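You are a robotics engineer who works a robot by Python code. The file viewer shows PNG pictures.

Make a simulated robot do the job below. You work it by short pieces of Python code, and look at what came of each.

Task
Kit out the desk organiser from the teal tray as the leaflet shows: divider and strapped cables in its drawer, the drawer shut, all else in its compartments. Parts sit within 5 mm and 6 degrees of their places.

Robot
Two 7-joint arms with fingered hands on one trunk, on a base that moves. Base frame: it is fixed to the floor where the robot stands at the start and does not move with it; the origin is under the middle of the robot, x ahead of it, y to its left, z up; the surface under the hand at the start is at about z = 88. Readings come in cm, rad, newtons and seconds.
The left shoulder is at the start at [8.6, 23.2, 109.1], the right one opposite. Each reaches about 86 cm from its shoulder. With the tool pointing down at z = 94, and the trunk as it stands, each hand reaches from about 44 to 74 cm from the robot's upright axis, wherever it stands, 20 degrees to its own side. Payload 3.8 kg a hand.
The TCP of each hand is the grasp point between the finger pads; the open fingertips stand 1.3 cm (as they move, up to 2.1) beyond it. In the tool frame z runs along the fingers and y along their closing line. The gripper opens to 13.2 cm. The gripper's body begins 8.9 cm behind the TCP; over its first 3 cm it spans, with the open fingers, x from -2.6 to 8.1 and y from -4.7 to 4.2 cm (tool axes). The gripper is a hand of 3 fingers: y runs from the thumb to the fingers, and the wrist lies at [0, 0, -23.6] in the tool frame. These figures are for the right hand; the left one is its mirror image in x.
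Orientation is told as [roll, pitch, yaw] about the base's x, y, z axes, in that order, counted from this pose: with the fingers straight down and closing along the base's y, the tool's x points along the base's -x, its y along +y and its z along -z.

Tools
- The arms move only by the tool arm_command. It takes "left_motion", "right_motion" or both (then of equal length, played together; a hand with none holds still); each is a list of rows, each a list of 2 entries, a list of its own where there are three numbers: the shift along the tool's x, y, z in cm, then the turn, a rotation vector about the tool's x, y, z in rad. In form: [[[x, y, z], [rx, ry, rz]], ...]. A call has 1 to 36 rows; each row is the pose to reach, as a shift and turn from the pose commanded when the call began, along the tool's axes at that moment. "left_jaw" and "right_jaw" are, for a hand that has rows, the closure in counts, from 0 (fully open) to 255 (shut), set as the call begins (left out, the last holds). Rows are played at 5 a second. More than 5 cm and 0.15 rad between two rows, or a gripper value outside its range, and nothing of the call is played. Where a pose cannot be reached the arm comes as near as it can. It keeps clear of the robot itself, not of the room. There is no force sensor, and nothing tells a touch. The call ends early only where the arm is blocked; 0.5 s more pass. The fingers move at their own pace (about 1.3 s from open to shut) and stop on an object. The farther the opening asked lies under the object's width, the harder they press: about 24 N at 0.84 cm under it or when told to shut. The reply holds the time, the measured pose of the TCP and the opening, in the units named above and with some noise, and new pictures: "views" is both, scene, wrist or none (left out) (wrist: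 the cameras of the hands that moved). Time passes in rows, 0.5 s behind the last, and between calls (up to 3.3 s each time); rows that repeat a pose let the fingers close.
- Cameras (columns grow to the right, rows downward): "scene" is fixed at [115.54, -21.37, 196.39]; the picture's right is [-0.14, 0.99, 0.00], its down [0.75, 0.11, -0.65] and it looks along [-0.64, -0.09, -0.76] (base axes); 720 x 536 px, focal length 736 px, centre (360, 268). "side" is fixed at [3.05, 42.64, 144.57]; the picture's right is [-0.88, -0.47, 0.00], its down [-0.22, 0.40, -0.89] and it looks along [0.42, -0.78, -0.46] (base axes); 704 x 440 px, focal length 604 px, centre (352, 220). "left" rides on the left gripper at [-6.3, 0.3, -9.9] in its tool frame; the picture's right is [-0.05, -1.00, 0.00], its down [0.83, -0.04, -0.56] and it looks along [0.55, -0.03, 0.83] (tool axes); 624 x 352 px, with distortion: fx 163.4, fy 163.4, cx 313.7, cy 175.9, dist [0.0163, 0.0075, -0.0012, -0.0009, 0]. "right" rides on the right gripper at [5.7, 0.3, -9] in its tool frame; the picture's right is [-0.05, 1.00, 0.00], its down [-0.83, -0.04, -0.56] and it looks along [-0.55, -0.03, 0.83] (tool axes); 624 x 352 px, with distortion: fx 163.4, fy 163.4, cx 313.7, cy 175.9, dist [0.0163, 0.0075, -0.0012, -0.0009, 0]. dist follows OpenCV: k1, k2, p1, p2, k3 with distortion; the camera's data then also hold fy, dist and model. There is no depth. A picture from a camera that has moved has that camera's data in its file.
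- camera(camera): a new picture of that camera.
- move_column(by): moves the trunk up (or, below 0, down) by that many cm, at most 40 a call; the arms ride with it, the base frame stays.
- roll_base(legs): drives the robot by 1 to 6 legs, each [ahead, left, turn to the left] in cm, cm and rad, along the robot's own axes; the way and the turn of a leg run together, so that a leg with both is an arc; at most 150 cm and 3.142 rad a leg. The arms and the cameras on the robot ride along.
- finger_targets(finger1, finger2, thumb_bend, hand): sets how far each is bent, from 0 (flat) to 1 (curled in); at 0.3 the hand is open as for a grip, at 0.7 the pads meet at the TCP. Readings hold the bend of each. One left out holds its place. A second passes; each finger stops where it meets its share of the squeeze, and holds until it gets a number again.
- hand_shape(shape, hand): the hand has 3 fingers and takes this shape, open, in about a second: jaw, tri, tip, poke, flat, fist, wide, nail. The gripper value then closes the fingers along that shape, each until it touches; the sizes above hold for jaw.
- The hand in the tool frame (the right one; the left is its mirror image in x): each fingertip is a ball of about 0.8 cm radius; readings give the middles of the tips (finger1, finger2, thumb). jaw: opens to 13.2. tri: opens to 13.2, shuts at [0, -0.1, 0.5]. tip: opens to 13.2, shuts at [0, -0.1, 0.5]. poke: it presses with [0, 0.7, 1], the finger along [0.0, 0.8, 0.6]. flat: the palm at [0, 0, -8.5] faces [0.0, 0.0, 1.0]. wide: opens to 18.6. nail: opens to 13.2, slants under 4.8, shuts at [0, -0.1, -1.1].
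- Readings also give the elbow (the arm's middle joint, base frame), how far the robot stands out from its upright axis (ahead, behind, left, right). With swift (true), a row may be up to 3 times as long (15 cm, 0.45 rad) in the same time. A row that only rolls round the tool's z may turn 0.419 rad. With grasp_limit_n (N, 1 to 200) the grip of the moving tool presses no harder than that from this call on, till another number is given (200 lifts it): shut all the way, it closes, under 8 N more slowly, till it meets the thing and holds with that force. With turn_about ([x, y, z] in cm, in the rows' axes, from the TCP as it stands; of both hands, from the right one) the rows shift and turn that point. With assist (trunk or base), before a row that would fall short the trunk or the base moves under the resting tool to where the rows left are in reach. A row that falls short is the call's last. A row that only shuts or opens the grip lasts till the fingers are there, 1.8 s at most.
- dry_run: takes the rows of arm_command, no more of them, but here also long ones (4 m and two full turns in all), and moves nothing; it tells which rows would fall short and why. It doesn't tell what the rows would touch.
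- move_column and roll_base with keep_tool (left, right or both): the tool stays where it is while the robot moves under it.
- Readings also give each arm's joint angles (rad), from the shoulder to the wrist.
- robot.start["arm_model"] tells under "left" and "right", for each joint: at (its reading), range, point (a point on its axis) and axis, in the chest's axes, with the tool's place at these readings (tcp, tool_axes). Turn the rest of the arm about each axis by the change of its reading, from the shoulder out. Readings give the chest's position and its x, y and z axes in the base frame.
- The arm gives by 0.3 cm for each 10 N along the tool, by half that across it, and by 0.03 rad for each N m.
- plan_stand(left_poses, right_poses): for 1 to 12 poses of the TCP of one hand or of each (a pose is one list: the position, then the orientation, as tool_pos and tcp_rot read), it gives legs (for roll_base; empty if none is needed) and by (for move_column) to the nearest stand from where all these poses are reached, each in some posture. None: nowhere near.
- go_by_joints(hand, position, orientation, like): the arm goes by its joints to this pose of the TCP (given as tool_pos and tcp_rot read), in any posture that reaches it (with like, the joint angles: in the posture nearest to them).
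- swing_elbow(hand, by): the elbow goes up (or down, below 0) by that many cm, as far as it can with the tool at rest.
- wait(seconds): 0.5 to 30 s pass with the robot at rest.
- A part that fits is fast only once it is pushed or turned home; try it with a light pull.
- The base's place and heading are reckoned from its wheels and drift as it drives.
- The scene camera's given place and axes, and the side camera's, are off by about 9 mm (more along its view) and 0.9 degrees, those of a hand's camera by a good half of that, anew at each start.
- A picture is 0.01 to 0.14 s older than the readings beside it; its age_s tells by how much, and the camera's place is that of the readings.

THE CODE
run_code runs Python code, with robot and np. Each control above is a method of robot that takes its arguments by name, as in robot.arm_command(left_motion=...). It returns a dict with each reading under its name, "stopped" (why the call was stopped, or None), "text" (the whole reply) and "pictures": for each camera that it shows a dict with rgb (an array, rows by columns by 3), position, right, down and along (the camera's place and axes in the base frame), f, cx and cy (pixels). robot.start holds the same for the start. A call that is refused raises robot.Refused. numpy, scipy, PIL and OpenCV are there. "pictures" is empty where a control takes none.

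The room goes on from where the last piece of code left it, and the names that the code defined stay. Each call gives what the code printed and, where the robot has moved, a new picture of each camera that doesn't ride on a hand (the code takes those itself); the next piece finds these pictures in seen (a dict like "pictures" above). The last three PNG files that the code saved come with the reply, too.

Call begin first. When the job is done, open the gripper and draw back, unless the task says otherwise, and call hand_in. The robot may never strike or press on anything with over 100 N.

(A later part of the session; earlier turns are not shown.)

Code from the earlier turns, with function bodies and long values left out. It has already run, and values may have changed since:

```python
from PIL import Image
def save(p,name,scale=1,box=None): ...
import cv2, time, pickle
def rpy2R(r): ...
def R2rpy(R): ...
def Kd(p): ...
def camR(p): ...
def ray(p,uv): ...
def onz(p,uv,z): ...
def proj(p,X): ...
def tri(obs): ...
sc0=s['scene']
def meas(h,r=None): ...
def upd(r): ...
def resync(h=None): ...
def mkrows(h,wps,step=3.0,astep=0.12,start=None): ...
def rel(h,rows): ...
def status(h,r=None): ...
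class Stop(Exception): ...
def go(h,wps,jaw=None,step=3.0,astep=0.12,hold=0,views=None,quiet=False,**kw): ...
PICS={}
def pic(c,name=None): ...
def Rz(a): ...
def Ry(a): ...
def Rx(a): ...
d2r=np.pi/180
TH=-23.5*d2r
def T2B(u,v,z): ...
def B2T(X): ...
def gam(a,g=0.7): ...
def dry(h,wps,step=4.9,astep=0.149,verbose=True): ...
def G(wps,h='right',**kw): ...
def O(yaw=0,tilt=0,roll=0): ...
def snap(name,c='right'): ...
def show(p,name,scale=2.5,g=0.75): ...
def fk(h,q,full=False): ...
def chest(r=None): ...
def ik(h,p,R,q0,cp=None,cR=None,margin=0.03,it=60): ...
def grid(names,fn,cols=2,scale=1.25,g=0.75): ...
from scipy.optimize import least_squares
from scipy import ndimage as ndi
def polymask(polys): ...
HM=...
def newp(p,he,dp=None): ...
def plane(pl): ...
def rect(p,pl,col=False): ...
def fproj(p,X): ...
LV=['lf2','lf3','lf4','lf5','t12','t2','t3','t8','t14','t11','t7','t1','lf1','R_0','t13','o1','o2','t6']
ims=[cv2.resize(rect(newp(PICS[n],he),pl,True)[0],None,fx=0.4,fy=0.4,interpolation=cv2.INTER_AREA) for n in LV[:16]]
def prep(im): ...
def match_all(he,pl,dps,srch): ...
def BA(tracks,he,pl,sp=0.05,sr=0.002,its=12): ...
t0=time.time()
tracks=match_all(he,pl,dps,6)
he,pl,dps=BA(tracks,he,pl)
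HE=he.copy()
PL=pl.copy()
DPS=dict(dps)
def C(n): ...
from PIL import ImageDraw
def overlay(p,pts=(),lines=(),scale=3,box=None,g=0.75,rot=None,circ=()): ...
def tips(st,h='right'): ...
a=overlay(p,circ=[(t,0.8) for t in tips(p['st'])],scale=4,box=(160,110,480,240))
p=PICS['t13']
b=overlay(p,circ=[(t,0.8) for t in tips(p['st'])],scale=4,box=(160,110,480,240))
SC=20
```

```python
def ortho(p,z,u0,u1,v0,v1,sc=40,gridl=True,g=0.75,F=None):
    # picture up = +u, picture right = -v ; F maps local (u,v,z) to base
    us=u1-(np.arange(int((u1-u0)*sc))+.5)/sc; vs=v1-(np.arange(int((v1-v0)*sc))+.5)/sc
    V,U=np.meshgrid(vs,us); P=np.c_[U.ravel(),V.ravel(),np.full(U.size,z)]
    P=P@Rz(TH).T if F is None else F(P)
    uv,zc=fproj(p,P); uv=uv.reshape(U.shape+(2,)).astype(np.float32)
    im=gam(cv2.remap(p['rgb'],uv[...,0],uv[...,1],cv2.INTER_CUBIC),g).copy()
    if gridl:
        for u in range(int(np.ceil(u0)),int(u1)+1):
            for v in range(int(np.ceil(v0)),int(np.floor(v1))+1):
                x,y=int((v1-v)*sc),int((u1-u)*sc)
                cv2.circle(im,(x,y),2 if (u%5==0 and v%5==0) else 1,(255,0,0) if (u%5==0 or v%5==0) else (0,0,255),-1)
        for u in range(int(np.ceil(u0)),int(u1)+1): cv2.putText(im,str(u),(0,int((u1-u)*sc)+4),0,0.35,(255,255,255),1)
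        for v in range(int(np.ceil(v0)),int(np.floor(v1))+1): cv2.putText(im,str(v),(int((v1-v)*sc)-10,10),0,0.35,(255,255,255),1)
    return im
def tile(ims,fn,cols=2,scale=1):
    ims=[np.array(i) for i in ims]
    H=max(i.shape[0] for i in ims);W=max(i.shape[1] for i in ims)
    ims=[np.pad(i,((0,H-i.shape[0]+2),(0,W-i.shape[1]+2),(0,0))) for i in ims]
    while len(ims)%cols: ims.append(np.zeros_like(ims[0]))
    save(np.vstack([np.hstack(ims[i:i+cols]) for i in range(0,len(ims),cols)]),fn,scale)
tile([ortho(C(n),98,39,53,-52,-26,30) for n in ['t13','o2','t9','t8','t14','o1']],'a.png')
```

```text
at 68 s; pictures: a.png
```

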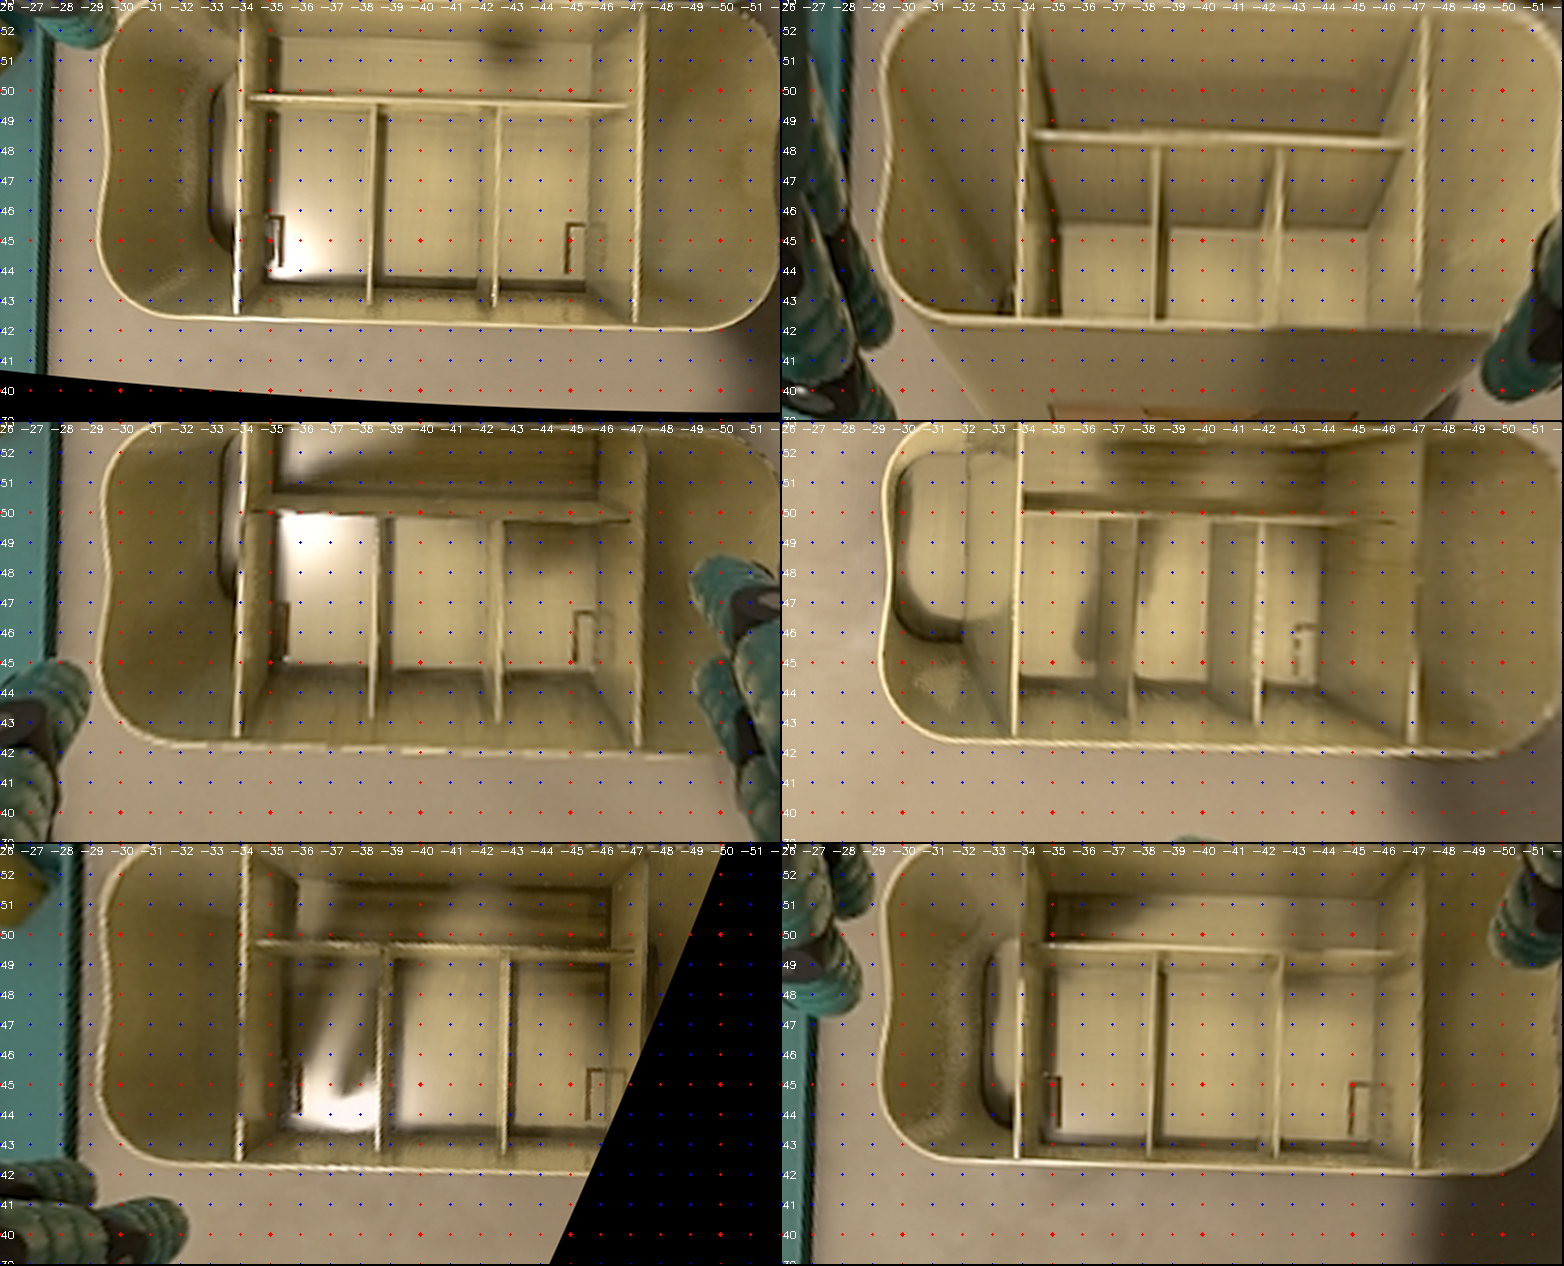

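```python
def tri_o(obs,z0,F=None):
    A=np.zeros((3,3));b=np.zeros(3);L=[]
    for n,u,v in obs:
        p=C(n); o=np.array(p['position']); X=T2B(u,v,z0) if F is None else F(np.array([[u,v,z0]]))[0]
        d=(X-o)/np.linalg.norm(X-o); M=np.eye(3)-np.outer(d,d);A+=M;b+=M@o;L.append((M,o))
    X=np.linalg.solve(A,b); return B2T(X),np.array([np.linalg.norm(M@(X-o)) for M,o in L])
print('junction',tri_o([('t13',49.65,-38.5),('o2',48.45,-38.45),('t9',49.95,-38.55),('t8',49.9,-37.8),('t14',49.6,-38.85)],98))
print('floor tab',tri_o([('t13',45.6,-44.95),('t9',46.7,-45.2),('t14',45.5,-45.55),('o1',45,-45),('t8',46.2,-43.1)],98))
print('end floor',tri_o([('t13',44.6,-34),('t9',46.7,-33.8),('t8',45.7,-32.2)],98))
tile([ortho(C(n),88.3,37,51,-21,-6,34) for n in ['t6','t4','t10','t3','t5','t11']],'a.png',3)
tile([ortho(C(n),91.8,37,51,-21,-6,34) for n in ['t6','t4','t10','t3','t5','t11']],'b.png',3)
```

```text
junction (array([ 49.8 , -38.52,  96.8 ]), array([0.03, 0.08, 0.1 , 0.12, 0.17]))
floor tab (array([ 45.18, -46.49,  93.83]), array([0.11, 0.08, 0.03, 0.03, 0.08]))
end floor (array([ 44.47, -32.8 ,  93.46]), array([0.48, 0.6 , 0.23]))
at 68 s; pictures: a.png, b.png
```

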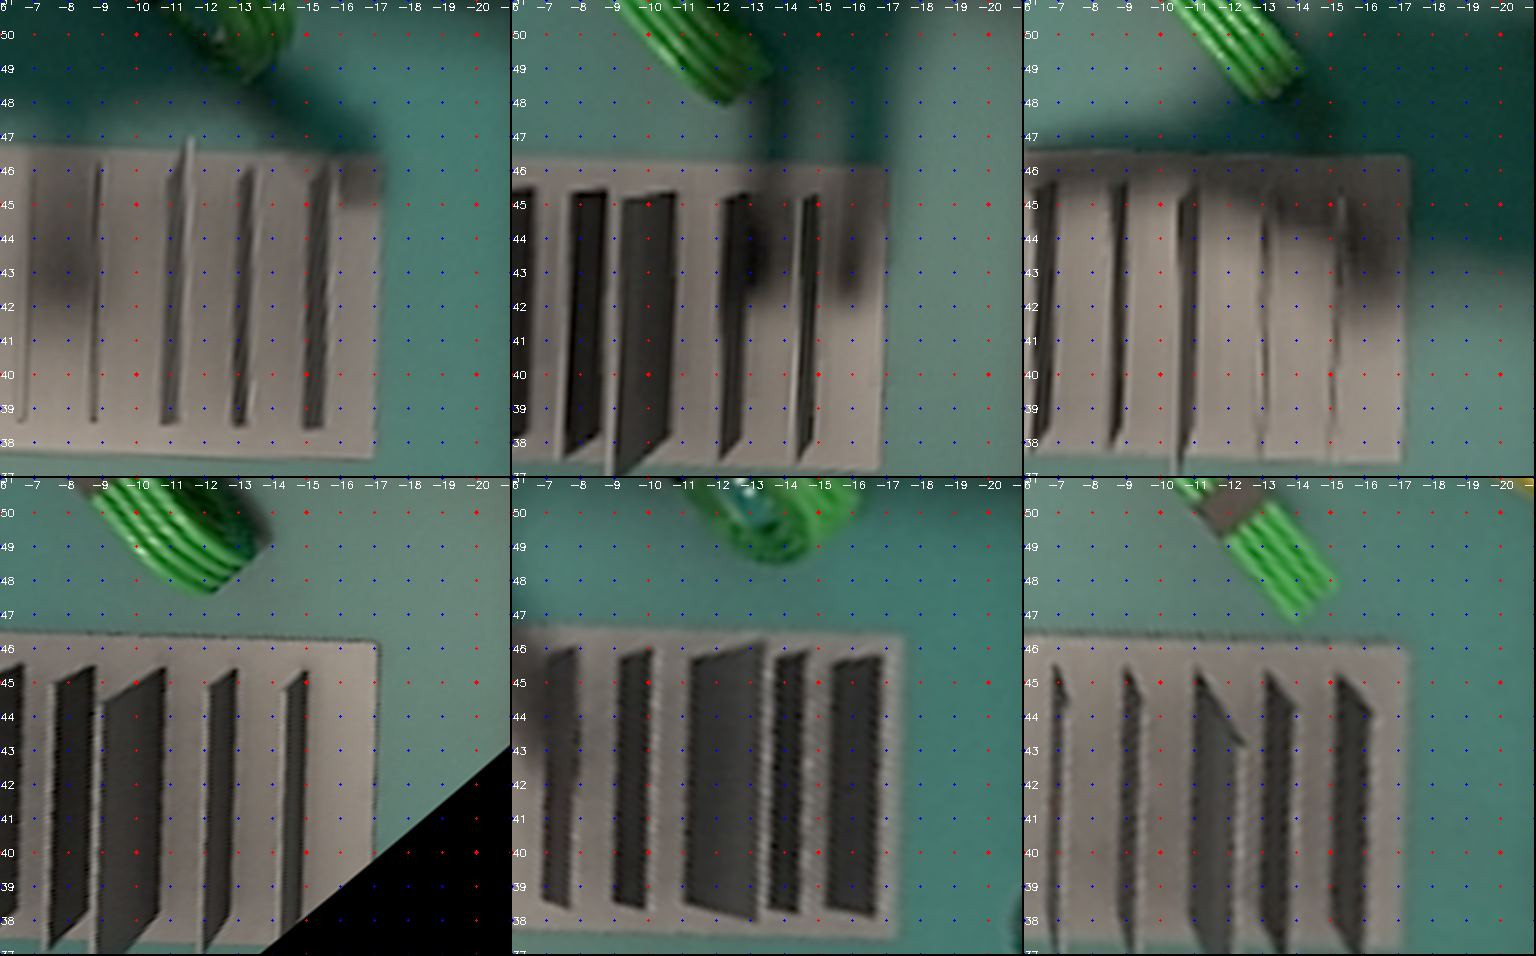

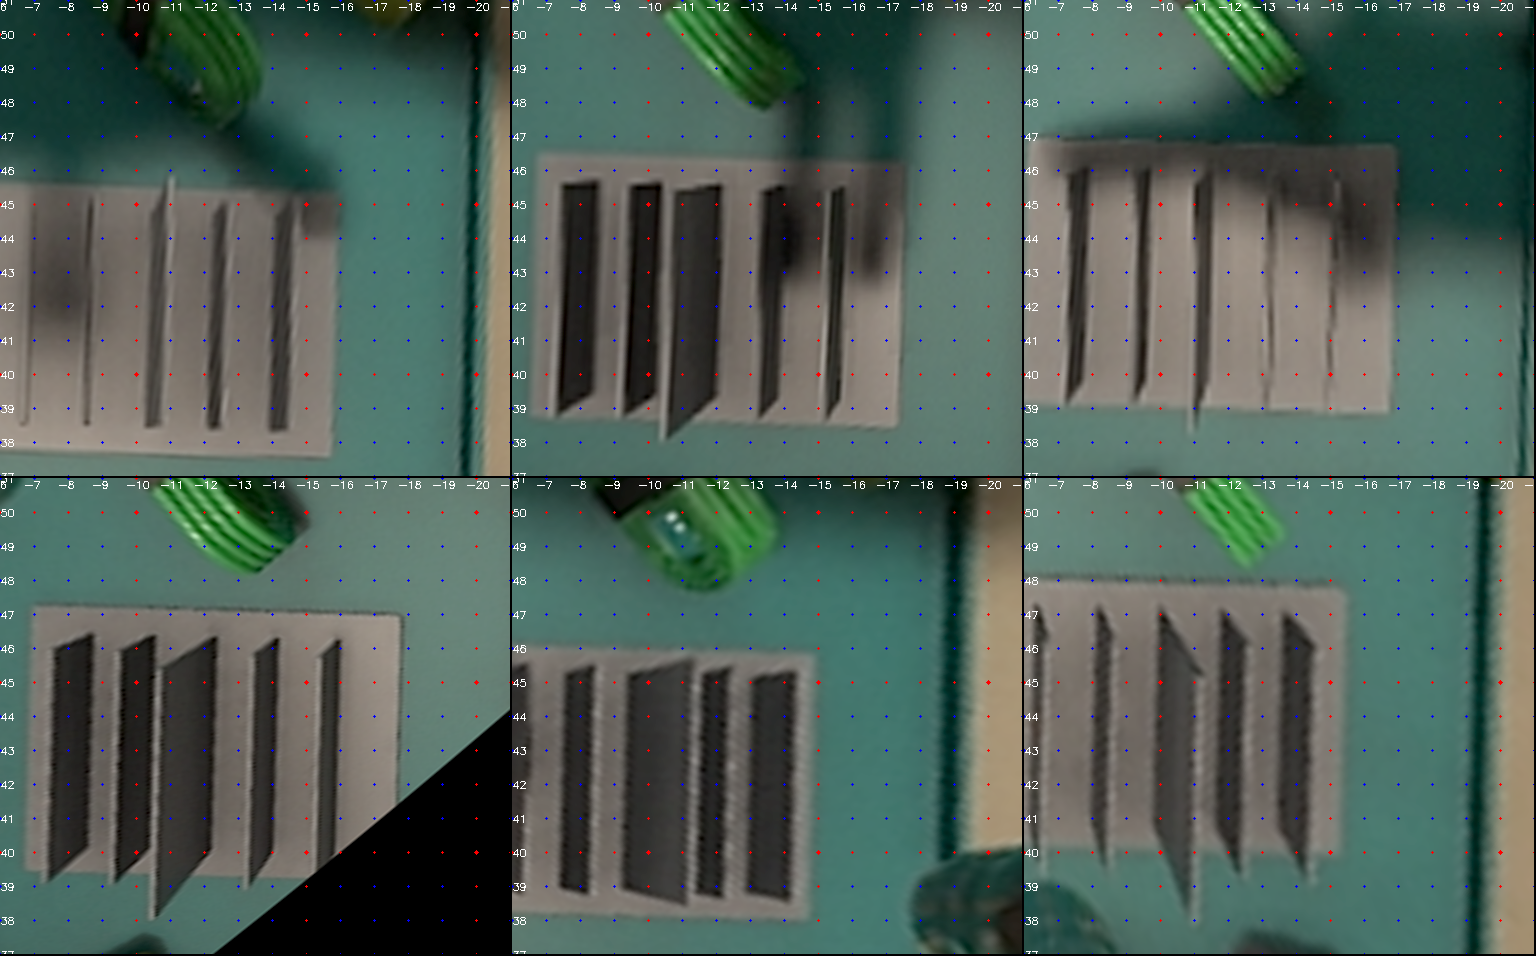

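```python
px=dict(pink1=(406.7,249,93.5),yellow1=(437.7,265.7,93.5),case1=(466.7,276.7,94),purple1=(503.3,294.3,93.5),purple2=(497.3,341.7,93.5),case2=(458.3,402.3,94),bank1=(425,376.7,100),bank2=(405,431.7,100),case3=(281,375,94),pink2=(302.3,351.7,93.5),yellow2=(327.7,319.3,93.5),
 c_orange=(461,324,92),c_purple=(461,364.3,92),c_green=(372.3,334.3,92),c_yellow=(382.3,380.7,92),c_red=(346.7,415,92),c_blue=(304,397.7,92))
for k,(a,b,z) in px.items(): print(k,B2T(onz(sc0,(a,b),z)))
tile([ortho(C(n),93.3,29,75,-23,13,21) for n in ['t6','t11']],'a.png',2)
tile([ortho(C(n),93.3,29,75,-23,13,21) for n in ['t1','t5']],'b.png',2)
tile([ortho(C(n),93.3,29,75,-23,13,21) for n in ['t2','t4']],'c.png',2)
```

```text
pink1 [ 30.89 -14.49  93.5 ]
yellow1 [31.52 -7.59 93.5 ]
case1 [31.51 -1.73 94.  ]
purple1 [31.38  5.51 93.5 ]
purple2 [41.33  8.89 93.5 ]
case2 [55.55  8.59 94.  ]
bank1 [ 57.67   3.3  100.  ]
bank2 [ 67.39   5.24 100.  ]
case3 [ 66.1  -18.27  94.  ]
pink2 [ 60.27 -18.11  93.5 ]
yellow2 [ 52.4  -18.17  93.5 ]
c_orange [40.14  1.64 92.  ]
c_purple [47.65  5.37 92.  ]
c_green [ 50.15 -10.47  92.  ]
c_yellow [57.32 -4.26 92.  ]
c_red [65.77 -5.88 92.  ]
c_blue [ 66.72 -13.46  92.  ]
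at 68 s; pictures: a.png, b.png, c.png
```

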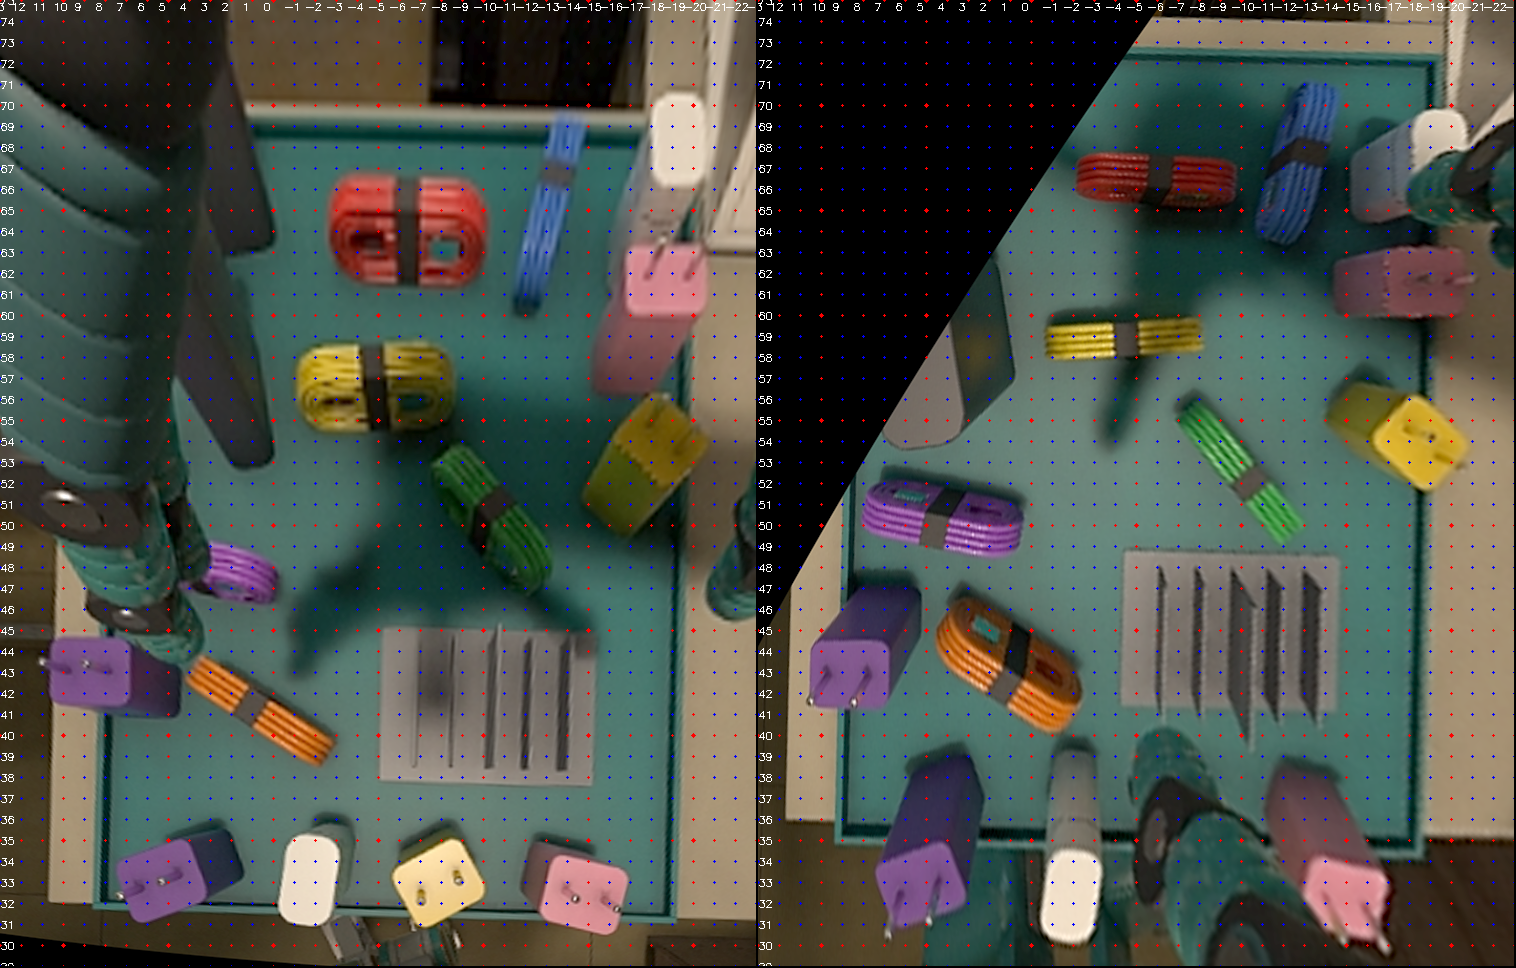

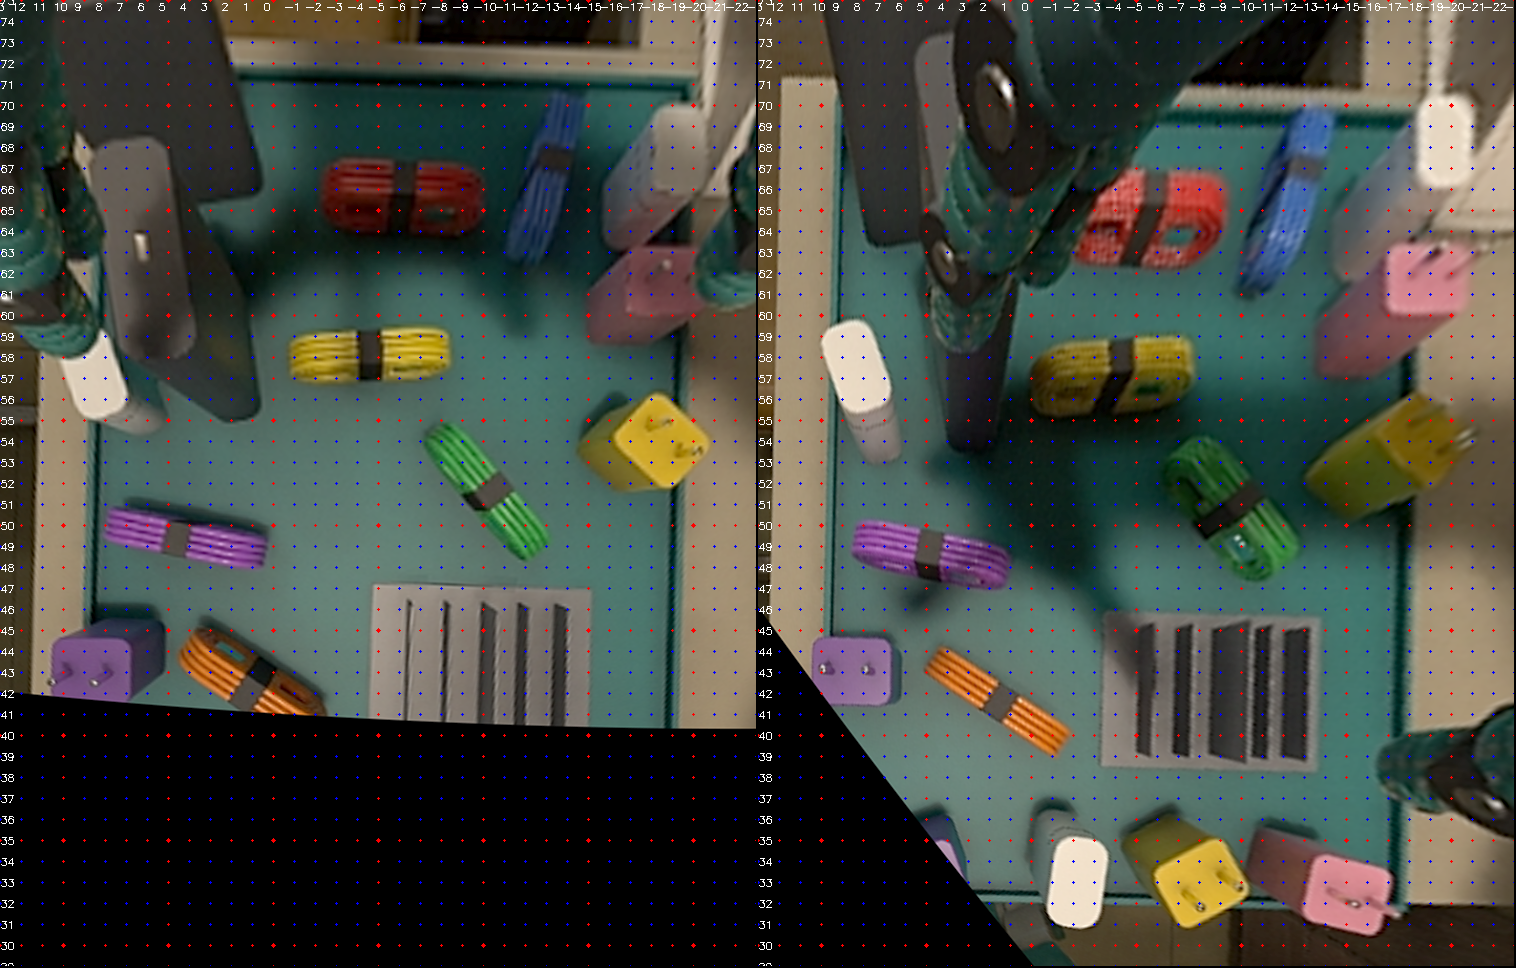

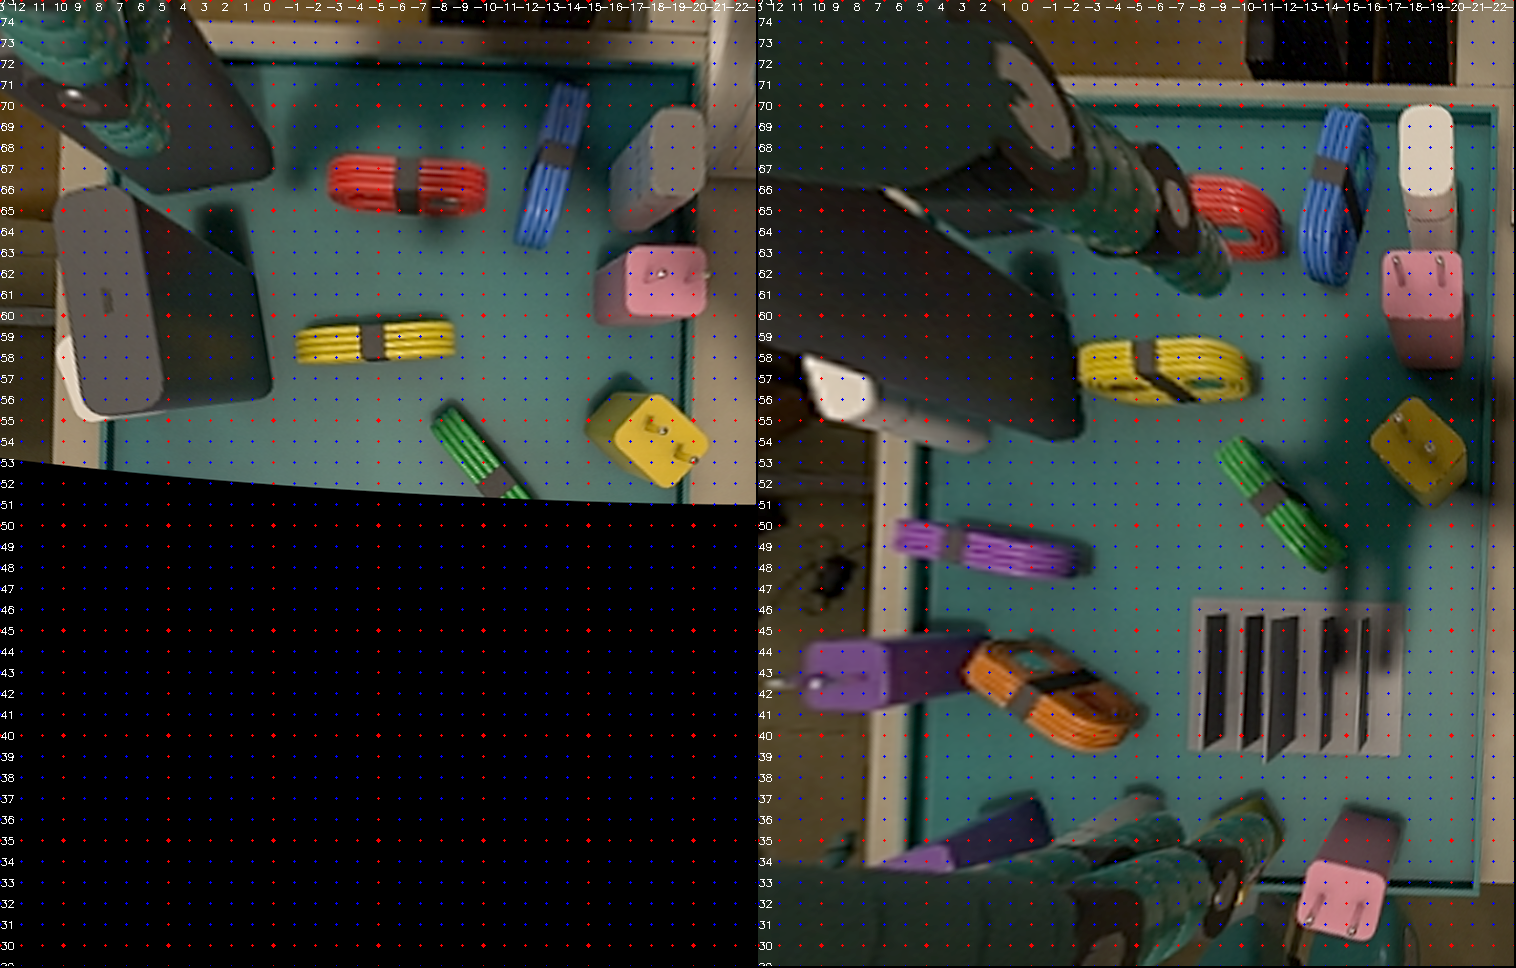

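```python
def rrect(L,W,r,n=5):
    r=min(r,W/2,L/2); P=[]
    for k,(sx,sy) in enumerate([(1,1),(-1,1),(-1,-1),(1,-1)]):
        for t in np.linspace(0,np.pi/2,n)+k*np.pi/2: P.append([sx*(L/2-r)+r*np.cos(t),sy*(W/2-r)+r*np.sin(t)])
    return np.array(P)
def place(P,x):
    # x: u,v,z0,yaw(deg), optional rx, ry (deg) tilt in own axes
    R=Rz(x['yaw']*d2r)@Ry(x.get('ry',0)*d2r)@Rx(x.get('rx',0)*d2r)
    return (P@R.T+[x['u'],x['v'],x['z0']])@Rz(TH).T
def m_prism(x):
    o=rrect(x['L'],x['W'],x['r']); n=len(o)
    P=np.vstack([np.c_[o,np.full(n,x['H'])],np.c_[o,np.zeros(n)]])
    return place(P,x),True,[list(range(n))+[0]]
def m_cable(x):
    o=rrect(x['L'],x['H'],x['H']/2,7); o2=rrect(x['L']-0.3,x['H']-0.3,x['H']/2,7); n=len(o)
    P=np.vstack([np.c_[a[:,0],np.full(n,y),a[:,1]+x['H']/2] for a,y in [(o,x['W']/2-0.15),(o,0.15-x['W']/2),(o2,x['W']/2),(o2,-x['W']/2)]])
    return place(P,x),True,[]
def m_div(x):
    L,W=x['L']/2,x['W']/2; t=x['t']
    P=[[L,W,t],[-L,W,t],[-L,-W,t],[L,-W,t]]; loops=[[0,1,2,3,0]]
    for k in range(-2,3):
        h=x['H'] if k==0 else x['h']; y=k*x['p']; a=x['fl']/2; i=len(P)
        P+=[[a,y,t],[a,y,h],[-a,y,h],[-a,y,t]]; loops.append([i,i+1,i+2,i+3])
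    return place(np.array(P),x),False,loops
def featimg(p):
    if '_f' not in p:
        a=np.sqrt(p['rgb'].astype(np.float32)+4); m=a.mean(2,keepdims=True)
        p['_f']=cv2.GaussianBlur((m+2.0*(a-m)).astype(np.float32),(0,0),0.5)
    return p['_f']
def fit(model,x0,views,free,srch=(5,4,3,2,2,1.5,1.5),prior={},mask=None,verbose=True,thr=0.5,sel=None):
    x=dict(x0); cams=[]
    for n in views:
        p0=PICS[n] if isinstance(n,str) else n
        featimg(p0); cams.append(C(n) if p0['rgb'].shape[1]==624 else p0)
    for sr in srch:
        P,hull,loops=model(x); Js=[];rs=[];ws=[]
        Pd=[]
        for k in free:
            y=dict(x); y[k]=y.get(k,0)+1e-3; Pd.append(model(y)[0])
        for p in cams:
            uv,zc=fproj(p,P); Hh,Ww=p['rgb'].shape[:2]
            if zc.min()<2 or np.abs(uv).max()>2500: continue
            Ls=list(loops)
            if hull:
                hi=cv2.convexHull(uv.astype(np.float32),returnPoints=False).ravel().tolist(); Ls.append(hi+hi[:1])
            segs={(min(a,b),max(a,b)) for L in Ls for a,b in zip(L[:-1],L[1:])}
            I=[];Jx=[];T=[];Wt=[]
            for a,b in segs:
                l=np.linalg.norm(uv[a]-uv[b])
                if l<0.05: continue
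                n=int(np.ceil(l/1.5))
                for t in (np.arange(n)+.5)/n: I.append(a);Jx.append(b);T.append(t);Wt.append(l/n/1.5)
            I=np.array(I);Jx=np.array(Jx);T=np.array(T)[:,None];Wt=np.array(Wt)
            S=lambda P,dt=0: fproj(p,P[I]*(1-T-dt)+P[Jx]*(T+dt))[0]
            s0=S(P); tg=S(P,0.01)-s0; tg/=np.linalg.norm(tg,axis=1)[:,None]+1e-12; nr=np.c_[-tg[:,1],tg[:,0]]
            ok=(s0[:,0]>3)&(s0[:,0]<Ww-4)&(s0[:,1]>3)&(s0[:,1]<Hh-4)
            mk=p.get('mask',HM if mask is None else mask) if Ww==624 else None
            if mk is not None and mk is not False:
                ii=np.clip(np.round(s0).astype(int),0,[Ww-1,Hh-1]); ok&=~mk[ii[:,1],ii[:,0]]
            if sel is not None: ok&=sel(P[I]*(1-T)+P[Jx]*T,p)
            if not ok.any(): continue
            ds=np.arange(-sr-0.5,sr+0.51,0.25)
            Q=(s0[:,None]+ds[None,:,None]*nr[:,None]).astype(np.float32)
            F=cv2.remap(p['_f'],Q[...,0],Q[...,1],cv2.INTER_CUBIC)
            g=np.linalg.norm(F[:,4:]-F[:,:-4],axis=2); dd=ds[2:-2]
            lm=np.zeros_like(g,bool); lm[:,1:-1]=(g[:,1:-1]>=g[:,:-2])&(g[:,1:-1]>=g[:,2:])
            j=np.argmax(g*lm*np.exp(-0.5*(dd/sr)**2),1); ar=np.arange(len(j)); ok&=lm[ar,j]&(g[ar,j]>thr)
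            j=np.clip(j,1,len(dd)-2); den=g[ar,j-1]-2*g[ar,j]+g[ar,j+1]
            d=dd[j]+0.25*np.clip(0.5*(g[ar,j-1]-g[ar,j+1])/np.where(abs(den)>1e-9,den,-1),-.5,.5)
            J=np.stack([((S(Q_)-s0)*nr).sum(1)/1e-3 for Q_ in Pd],1)
            Js.append(J[ok]);rs.append(d[ok]);ws.append((Wt*np.minimum(1,g[ar,j]/2))[ok])
        J=np.vstack(Js);r=np.concatenate(rs);w0=np.concatenate(ws)
        pr=np.array([1/prior.get(k,5.0)**2 for k in free]); dx0=np.array([x.get(k,0)-x0.get(k,0) for k in free]); dx=np.zeros(len(free))
        for it in range(6):
            w=w0/(1+((r-J@dx)/(0.3*sr if it else 2*sr))**2)/0.5**2/4
            H=J.T@(J*w[:,None])+np.diag(pr); dx=np.linalg.solve(H,J.T@(w*r)-pr*dx0)
        for k,d in zip(free,dx): x[k]=float(x.get(k,0)+d)
    if verbose: print({k:round(x[k],2) for k in free},'n',len(r),'med',round(float(np.median(abs(r-J@dx))),2),'sd',np.sqrt(np.diag(np.linalg.inv(H))))
    return x
def mlines(model,x,p):
    P,hull,loops=model(x); Ls=[P[L] for L in loops]
    if hull:
        hi=cv2.convexHull(fproj(p,P)[0].astype(np.float32),returnPoints=False).ravel().tolist(); Ls.append(P[hi+hi[:1]])
    return Ls
MODEL=lambda k: m_cable if k.startswith('c_') else m_div if k=='div' else m_prism
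ch=dict(L=3.8,W=3.2,r=0.6,H=4.7,z0=88.6); ca=dict(L=4.2,W=2.5,r=0.9,H=5.1,z0=88.6); bk=dict(L=7.4,W=2.6,r=0.7,H=11,z0=88.6); cb=dict(L=8,W=1.7,H=3.3,z0=88.6)
PARTS=dict(pink1=dict(ch,u=32.4,v=-14.9,yaw=80),yellow1=dict(ch,u=33,v=-7.9,yaw=118),purple1=dict(ch,u=33,v=5.3,yaw=108),purple2=dict(ch,u=43,v=8.6,yaw=88),pink2=dict(ch,u=61.6,v=-18.7,yaw=90),yellow2=dict(ch,u=54,v=-18.5,yaw=48),
 case1=dict(ca,u=33,v=-1.9,yaw=-4),case2=dict(ca,u=57.2,v=8.4,yaw=15),case3=dict(ca,u=67.8,v=-19.2,yaw=0),
 bank1=dict(bk,u=59.3,v=3,yaw=9),bank2=dict(bk,u=68.9,v=4.7,yaw=97),
 c_orange=dict(cb,u=41.6,v=1.3,yaw=56),c_purple=dict(cb,u=49.2,v=5,yaw=80),c_green=dict(cb,u=51.8,v=-10.7,yaw=38),c_yellow=dict(cb,u=58.9,v=-4.7,yaw=92),c_red=dict(cb,u=67.3,v=-6.5,yaw=88),c_blue=dict(cb,u=68,v=-14,yaw=-13),
 div=dict(u=42,v=-10.9,yaw=-1.3,z0=88.6,L=8.9,W=12.2,t=0.1,H=3.8,h=2.1,p=2.08,fl=7.2))
TV=['t1','t2','t3','t4','t5','t6','t7','t10','t11']
for k,x in PARTS.items():
    print(k,end=' ')
    fr=['u','v','yaw','L','W','H','z0']+(['r'] if MODEL(k)==m_prism else [])+(['h','p','fl'] if k=='div' else [])
    x=fit(MODEL(k),x,TV,['u','v','yaw'],verbose=False)
    PARTS[k]=fit(MODEL(k),x,TV,fr,srch=(3,2,2,1.5,1.5))
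def showparts(n,keys=None,scale=2.5,box=None,src=None):
    p=C(n); src=src or PARTS
    return overlay(p,lines=[L for k in (keys or src) for L in mlines(MODEL(k),src[k],p) if fproj(p,L)[1].min()>1],scale=scale,box=box)
showparts('t11').save('a.png'); showparts('t1').save('b.png')
```

```text
pink1 {'u': 32.41, 'v': -14.85, 'yaw': 76.12, 'L': 3.77, 'W': 3.22, 'H': 4.94, 'z0': 88.48, 'r': 0.66} n 553 med 0.46 sd [0.01 0.01 0.66 0.03 0.03 0.08 0.07 0.06]
yellow1 {'u': 33.02, 'v': -7.98, 'yaw': 118.83, 'L': 3.77, 'W': 3.16, 'H': 4.75, 'z0': 88.81, 'r': 0.63} n 502 med 0.3 sd [0.01 0.01 0.48 0.04 0.02 0.04 0.04 0.05]
purple1 {'u': 33.08, 'v': 5.18, 'yaw': 110.0, 'L': 3.79, 'W': 3.21, 'H': 4.74, 'z0': 88.77, 'r': 0.59} n 561 med 0.25 sd [0.01 0.01 0.5  0.02 0.02 0.03 0.03 0.04]
purple2 {'u': 43.0, 'v': 8.56, 'yaw': 89.24, 'L': 3.76, 'W': 3.23, 'H': 4.72, 'z0': 88.75, 'r': 0.59} n 906 med 0.27 sd [0.01 0.01 0.45 0.02 0.02 0.04 0.04 0.04]
pink2 {'u': 61.6, 'v': -18.69, 'yaw': 90.24, 'L': 3.76, 'W': 3.27, 'H': 4.7, 'z0': 88.67, 'r': 0.55} n 839 med 0.2 sd [0.01 0.01 0.52 0.02 0.03 0.05 0.05 0.05]
yellow2 {'u': 53.99, 'v': -18.52, 'yaw': 46.63, 'L': 3.81, 'W': 3.25, 'H': 4.69, 'z0': 88.65, 'r': 0.64} n 1046 med 0.27 sd [0.01 0.01 0.47 0.02 0.02 0.06 0.06 0.04]
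case1 {'u': 33.23, 'v': -2.0, 'yaw': -7.45, 'L': 4.13, 'W': 2.51, 'H': 5.25, 'z0': 88.84, 'r': 0.9} n 708 med 0.34 sd [0.01 0.01 0.56 0.03 0.02 0.03 0.04 0.04]
case2 {'u': 57.07, 'v': 8.2, 'yaw': 19.24, 'L': 4.19, 'W': 2.46, 'H': 5.38, 'z0': 88.64, 'r': 0.88} n 412 med 0.22 sd [0.02 0.02 0.83 0.05 0.03 0.06 0.05 0.06]
case3 {'u': 67.39, 'v': -18.93, 'yaw': 0.7, 'L': 4.18, 'W': 2.47, 'H': 5.22, 'z0': 88.81, 'r': 0.85} n 773 med 0.24 sd [0.02 0.01 0.55 0.05 0.02 0.06 0.06 0.06]
bank1 {'u': 59.45, 'v': 3.16, 'yaw': 9.23, 'L': 7.47, 'W': 2.7, 'H': 10.45, 'z0': 88.58, 'r': 0.77} n 673 med 0.24 sd [0.02 0.01 0.28 0.05 0.03 0.08 0.05 0.05]
bank2 {'u': 69.15, 'v': 5.08, 'yaw': 99.47, 'L': 7.5, 'W': 2.69, 'H': 10.63, 'z0': 88.61, 'r': 0.82} n 394 med 0.17 sd [0.04 0.02 0.66 0.04 0.13 0.11 0.08 0.12]
c_orange {'u': 41.5, 'v': 1.38, 'yaw': 56.49, 'L': 8.39, 'W': 1.68, 'H': 3.55, 'z0': 88.57} n 715 med 0.35 sd [0.01 0.02 0.2  0.03 0.02 0.05 0.04]
c_purple {'u': 49.27, 'v': 4.91, 'yaw': 78.52, 'L': 8.38, 'W': 1.62, 'H': 3.82, 'z0': 88.55} n 637 med 0.25 sd [0.01 0.02 0.19 0.03 0.03 0.11 0.07]
c_green {'u': 51.66, 'v': -10.83, 'yaw': 40.47, 'L': 8.41, 'W': 1.63, 'H': 3.16, 'z0': 88.53} n 831 med 0.42 sd [0.01 0.01 0.21 0.04 0.02 0.11 0.07]
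c_yellow {'u': 58.81, 'v': -4.63, 'yaw': 93.25, 'L': 8.29, 'W': 1.6, 'H': 3.97, 'z0': 88.37} n 768 med 0.3 sd [0.01 0.02 0.21 0.03 0.02 0.08 0.05]
c_red {'u': 67.16, 'v': -6.36, 'yaw': 86.66, 'L': 8.41, 'W': 1.66, 'H': 3.86, 'z0': 88.49} n 704 med 0.2 sd [0.02 0.02 0.23 0.03 0.03 0.06 0.05]
c_blue {'u': 68.15, 'v': -13.87, 'yaw': -14.33, 'L': 8.45, 'W': 1.6, 'H': 3.91, 'z0': 88.38} n 742 med 0.22 sd [0.02 0.01 0.21 0.04 0.03 0.1  0.06]
div {'u': 42.03, 'v': -10.88, 'yaw': -1.47, 'L': 8.83, 'W': 12.28, 'H': 3.58, 'z0': 88.64, 'h': 1.96, 'p': 2.07, 'fl': 7.17} n 2700 med 0.31 sd [0.01 0.   0.08 0.02 0.02 0.03 0.02 0.03 0.   0.03]
at 68 s; pictures: a.png, b.png
```

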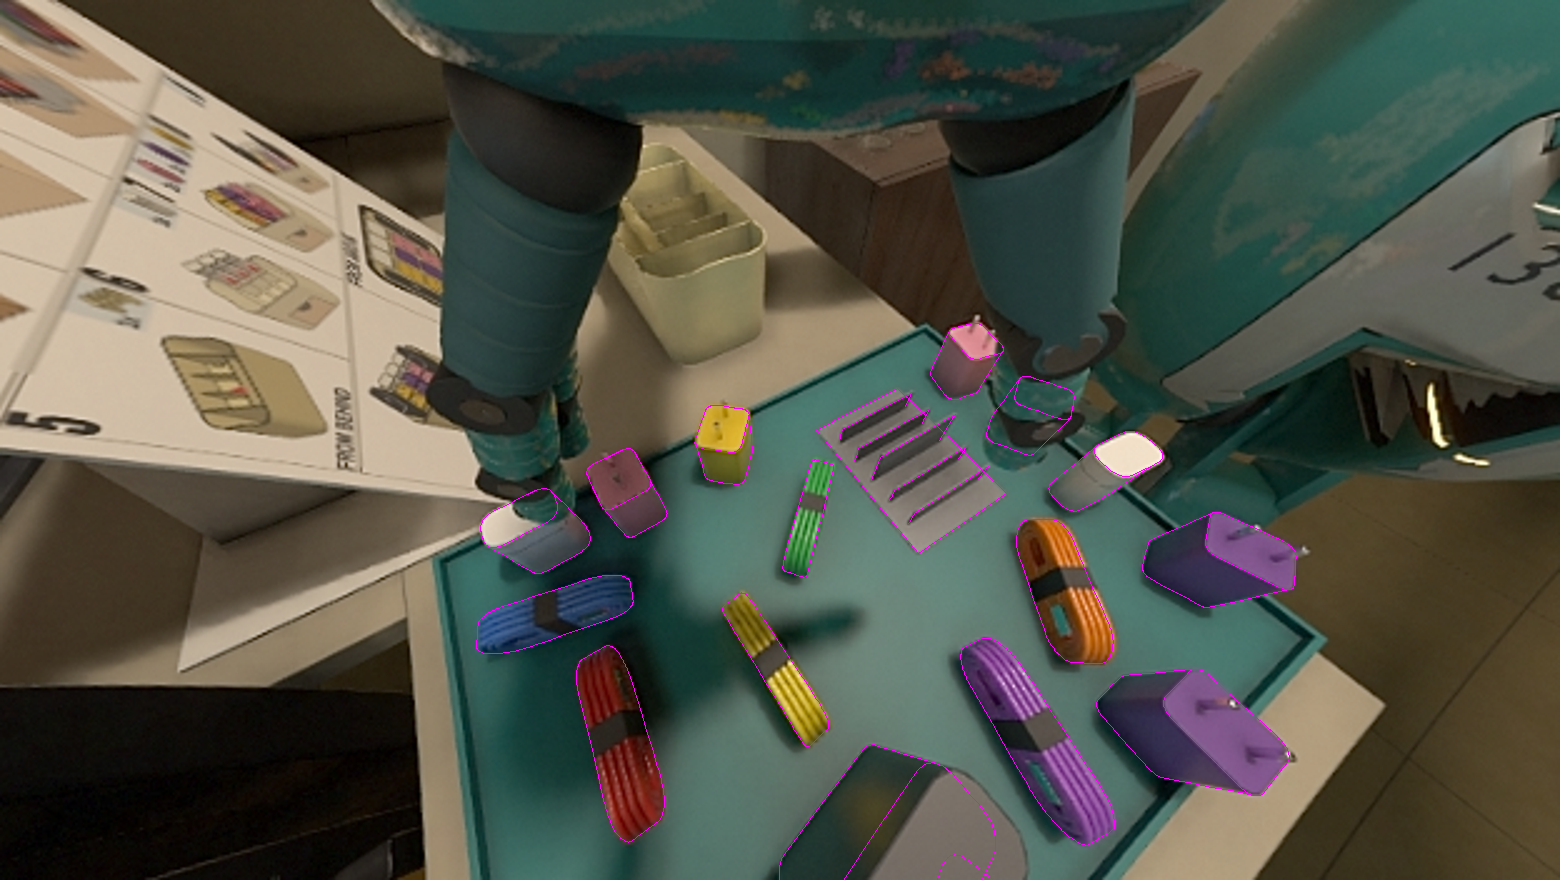

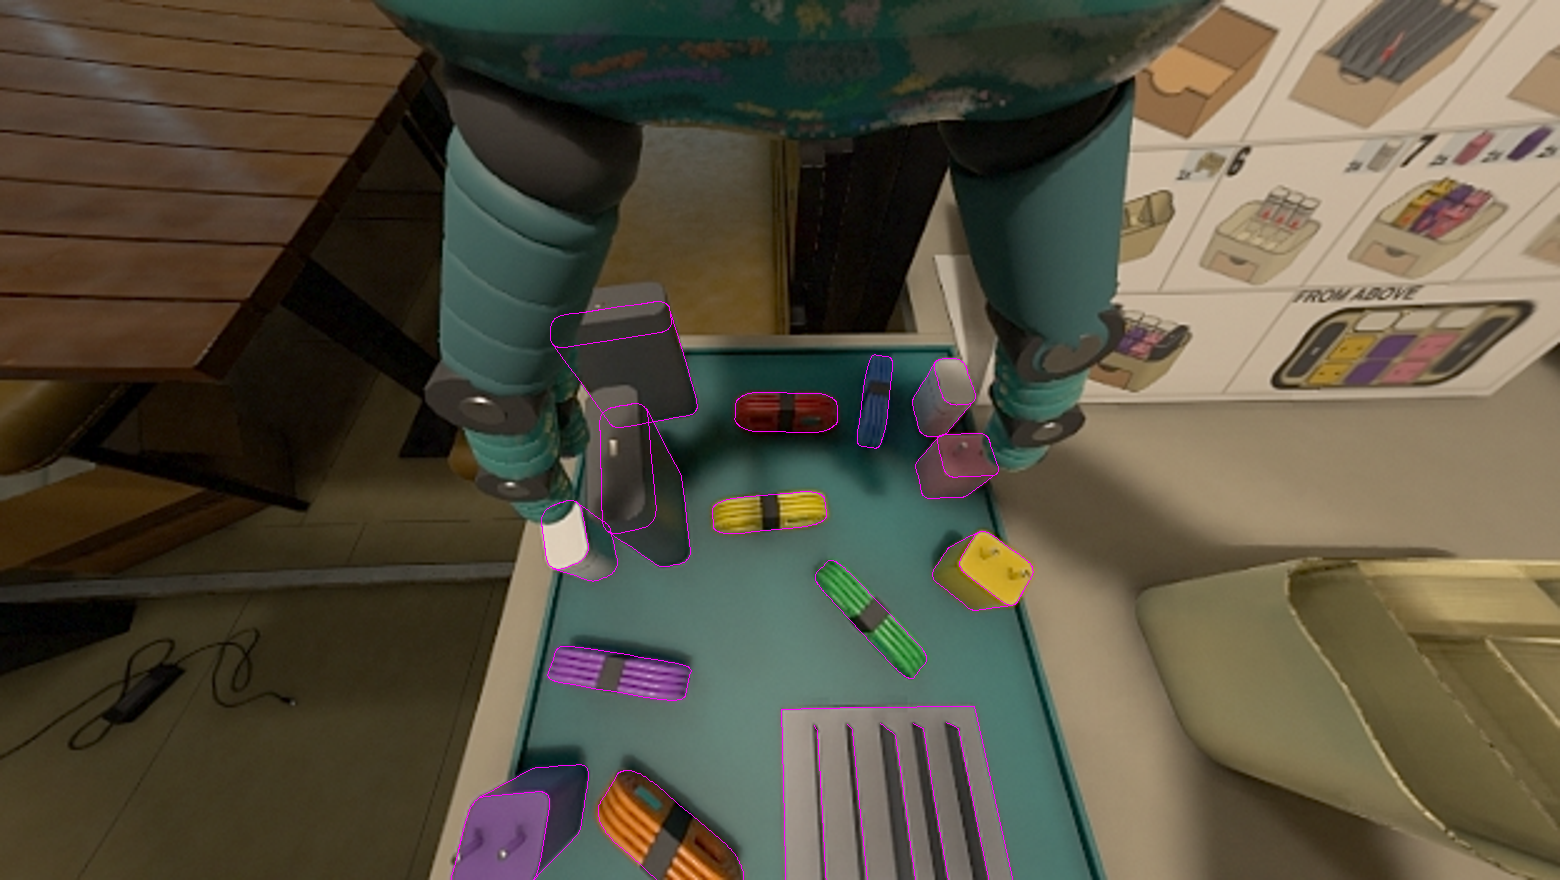

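```python
for k in ['bank1','bank2']:
    x=dict(PARTS[k],H=12)
    PARTS[k]=fit(m_prism,x,TV+['o2','lf1'],['u','v','yaw','L','W','H','r'])
for k,x in PARTS.items():
    if k=='div': continue
    x.update(z0=88.6)
    if k.startswith('c_'): x.update(L=8.4,W=1.64,H=3.7)
    elif k.startswith('case'): x.update(L=4.17,W=2.49,H=5.45,r=0.88)
    elif not k.startswith('bank'): x.update(L=3.78,W=3.22,H=4.85,r=0.6)
    PARTS[k]=fit(MODEL(k),x,TV,['u','v','yaw'],srch=(2,1.5,1.5),verbose=False)
    print(k,{a:round(PARTS[k][a],2) for a in ['u','v','yaw']})
def m_org(x):
    W=x['W']/2; a=x['a']; b=x['b']; c=x['c']; Lh=x['L']/2
    P=[[W,8.5,x['zr']],[W,-8.5,x['zr']],[-W,8.5,x['zr']],[-W,-8.5,x['zr']]]
    for s_ in (1,-1): P+=[[W-.3,s_*a,x['zw']],[-W+.3,s_*a,x['zw']],[c,s_*b,x['zi']],[-W+.5,s_*b,x['zi']]]
    P+=[[c,a,x['zi']],[c,-a,x['zi']]]
    loops=[[i,i+1] for i in range(0,len(P),2)]
    for sx in (1,-1):
        for sy in (1,-1):
            r=x['r']; i=len(P)
            P+=[[sx*(W-r+r*np.cos(t)),sy*(Lh-r+r*np.sin(t)),x['zr']] for t in np.linspace(0,1.4,6)]; loops.append(list(range(i,i+6)))
    return place(np.array(P),x),False,loops
ORG=dict(u=47.6,v=-40.65,yaw=-1.3,z0=88,W=10.8,L=22.8,r=3.0,a=6.65,b=2.2,c=2.2,zr=10,zw=9.9,zi=8.8)
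OV=['t13','o1','o2','t8','t9','t14','t12','t7','lf1']
ORG=fit(m_org,ORG,OV,['u','v','yaw','W','L','r','a','b','c','zr','zw','zi'],srch=(3,2,2,1.5,1.5))
tile([overlay(C(n),lines=mlines(m_org,ORG,C(n)),scale=2.6,box=(180,110,480,330)) for n in ['t13','o2','t9','t8']],'a.png')
pickle.dump((PICS,HE,DPS,PARTS,ORG),open('state.pk','wb'))
```

```text
{'u': 59.45, 'v': 3.18, 'yaw': 9.18, 'L': 7.47, 'W': 2.73, 'H': 12.35, 'r': 0.81} n 1510 med 0.27 sd [0.01 0.01 0.16 0.03 0.01 0.01 0.03]
{'u': 69.19, 'v': 5.09, 'yaw': 99.08, 'L': 7.48, 'W': 2.82, 'H': 12.32, 'r': 0.85} n 973 med 0.18 sd [0.02 0.01 0.41 0.03 0.04 0.01 0.06]
pink1 {'u': 32.41, 'v': -14.85, 'yaw': 76.05}
yellow1 {'u': 32.99, 'v': -8.05, 'yaw': 117.65}
purple1 {'u': 33.04, 'v': 5.22, 'yaw': 110.22}
purple2 {'u': 43.0, 'v': 8.58, 'yaw': 89.2}
pink2 {'u': 61.58, 'v': -18.68, 'yaw': 89.71}
yellow2 {'u': 53.98, 'v': -18.52, 'yaw': 46.66}
case1 {'u': 33.2, 'v': -1.97, 'yaw': -7.33}
case2 {'u': 57.07, 'v': 8.19, 'yaw': 19.17}
case3 {'u': 67.39, 'v': -18.94, 'yaw': 0.95}
bank1 {'u': 59.46, 'v': 3.17, 'yaw': 9.19}
bank2 {'u': 69.19, 'v': 5.1, 'yaw': 99.1}
c_orange {'u': 41.5, 'v': 1.38, 'yaw': 56.41}
c_purple {'u': 49.26, 'v': 4.91, 'yaw': 78.56}
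c_green {'u': 51.66, 'v': -10.86, 'yaw': 40.96}
c_yellow {'u': 58.8, 'v': -4.68, 'yaw': 93.48}
c_red {'u': 67.16, 'v': -6.37, 'yaw': 86.75}
c_blue {'u': 68.1, 'v': -13.87, 'yaw': -14.4}
{'u': 47.62, 'v': -40.78, 'yaw': -1.46, 'W': 10.81, 'L': 22.79, 'r': 2.75, 'a': 6.77, 'b': 2.27, 'c': 2.28, 'zr': 10.05, 'zw': 9.72, 'zi': 8.5} n 4422 med 0.34 sd [0.   0.   0.03 0.01 0.05 0.05 0.01 0.01 0.01 0.01 0.02 0.02]
at 68 s; pictures: a.png
```

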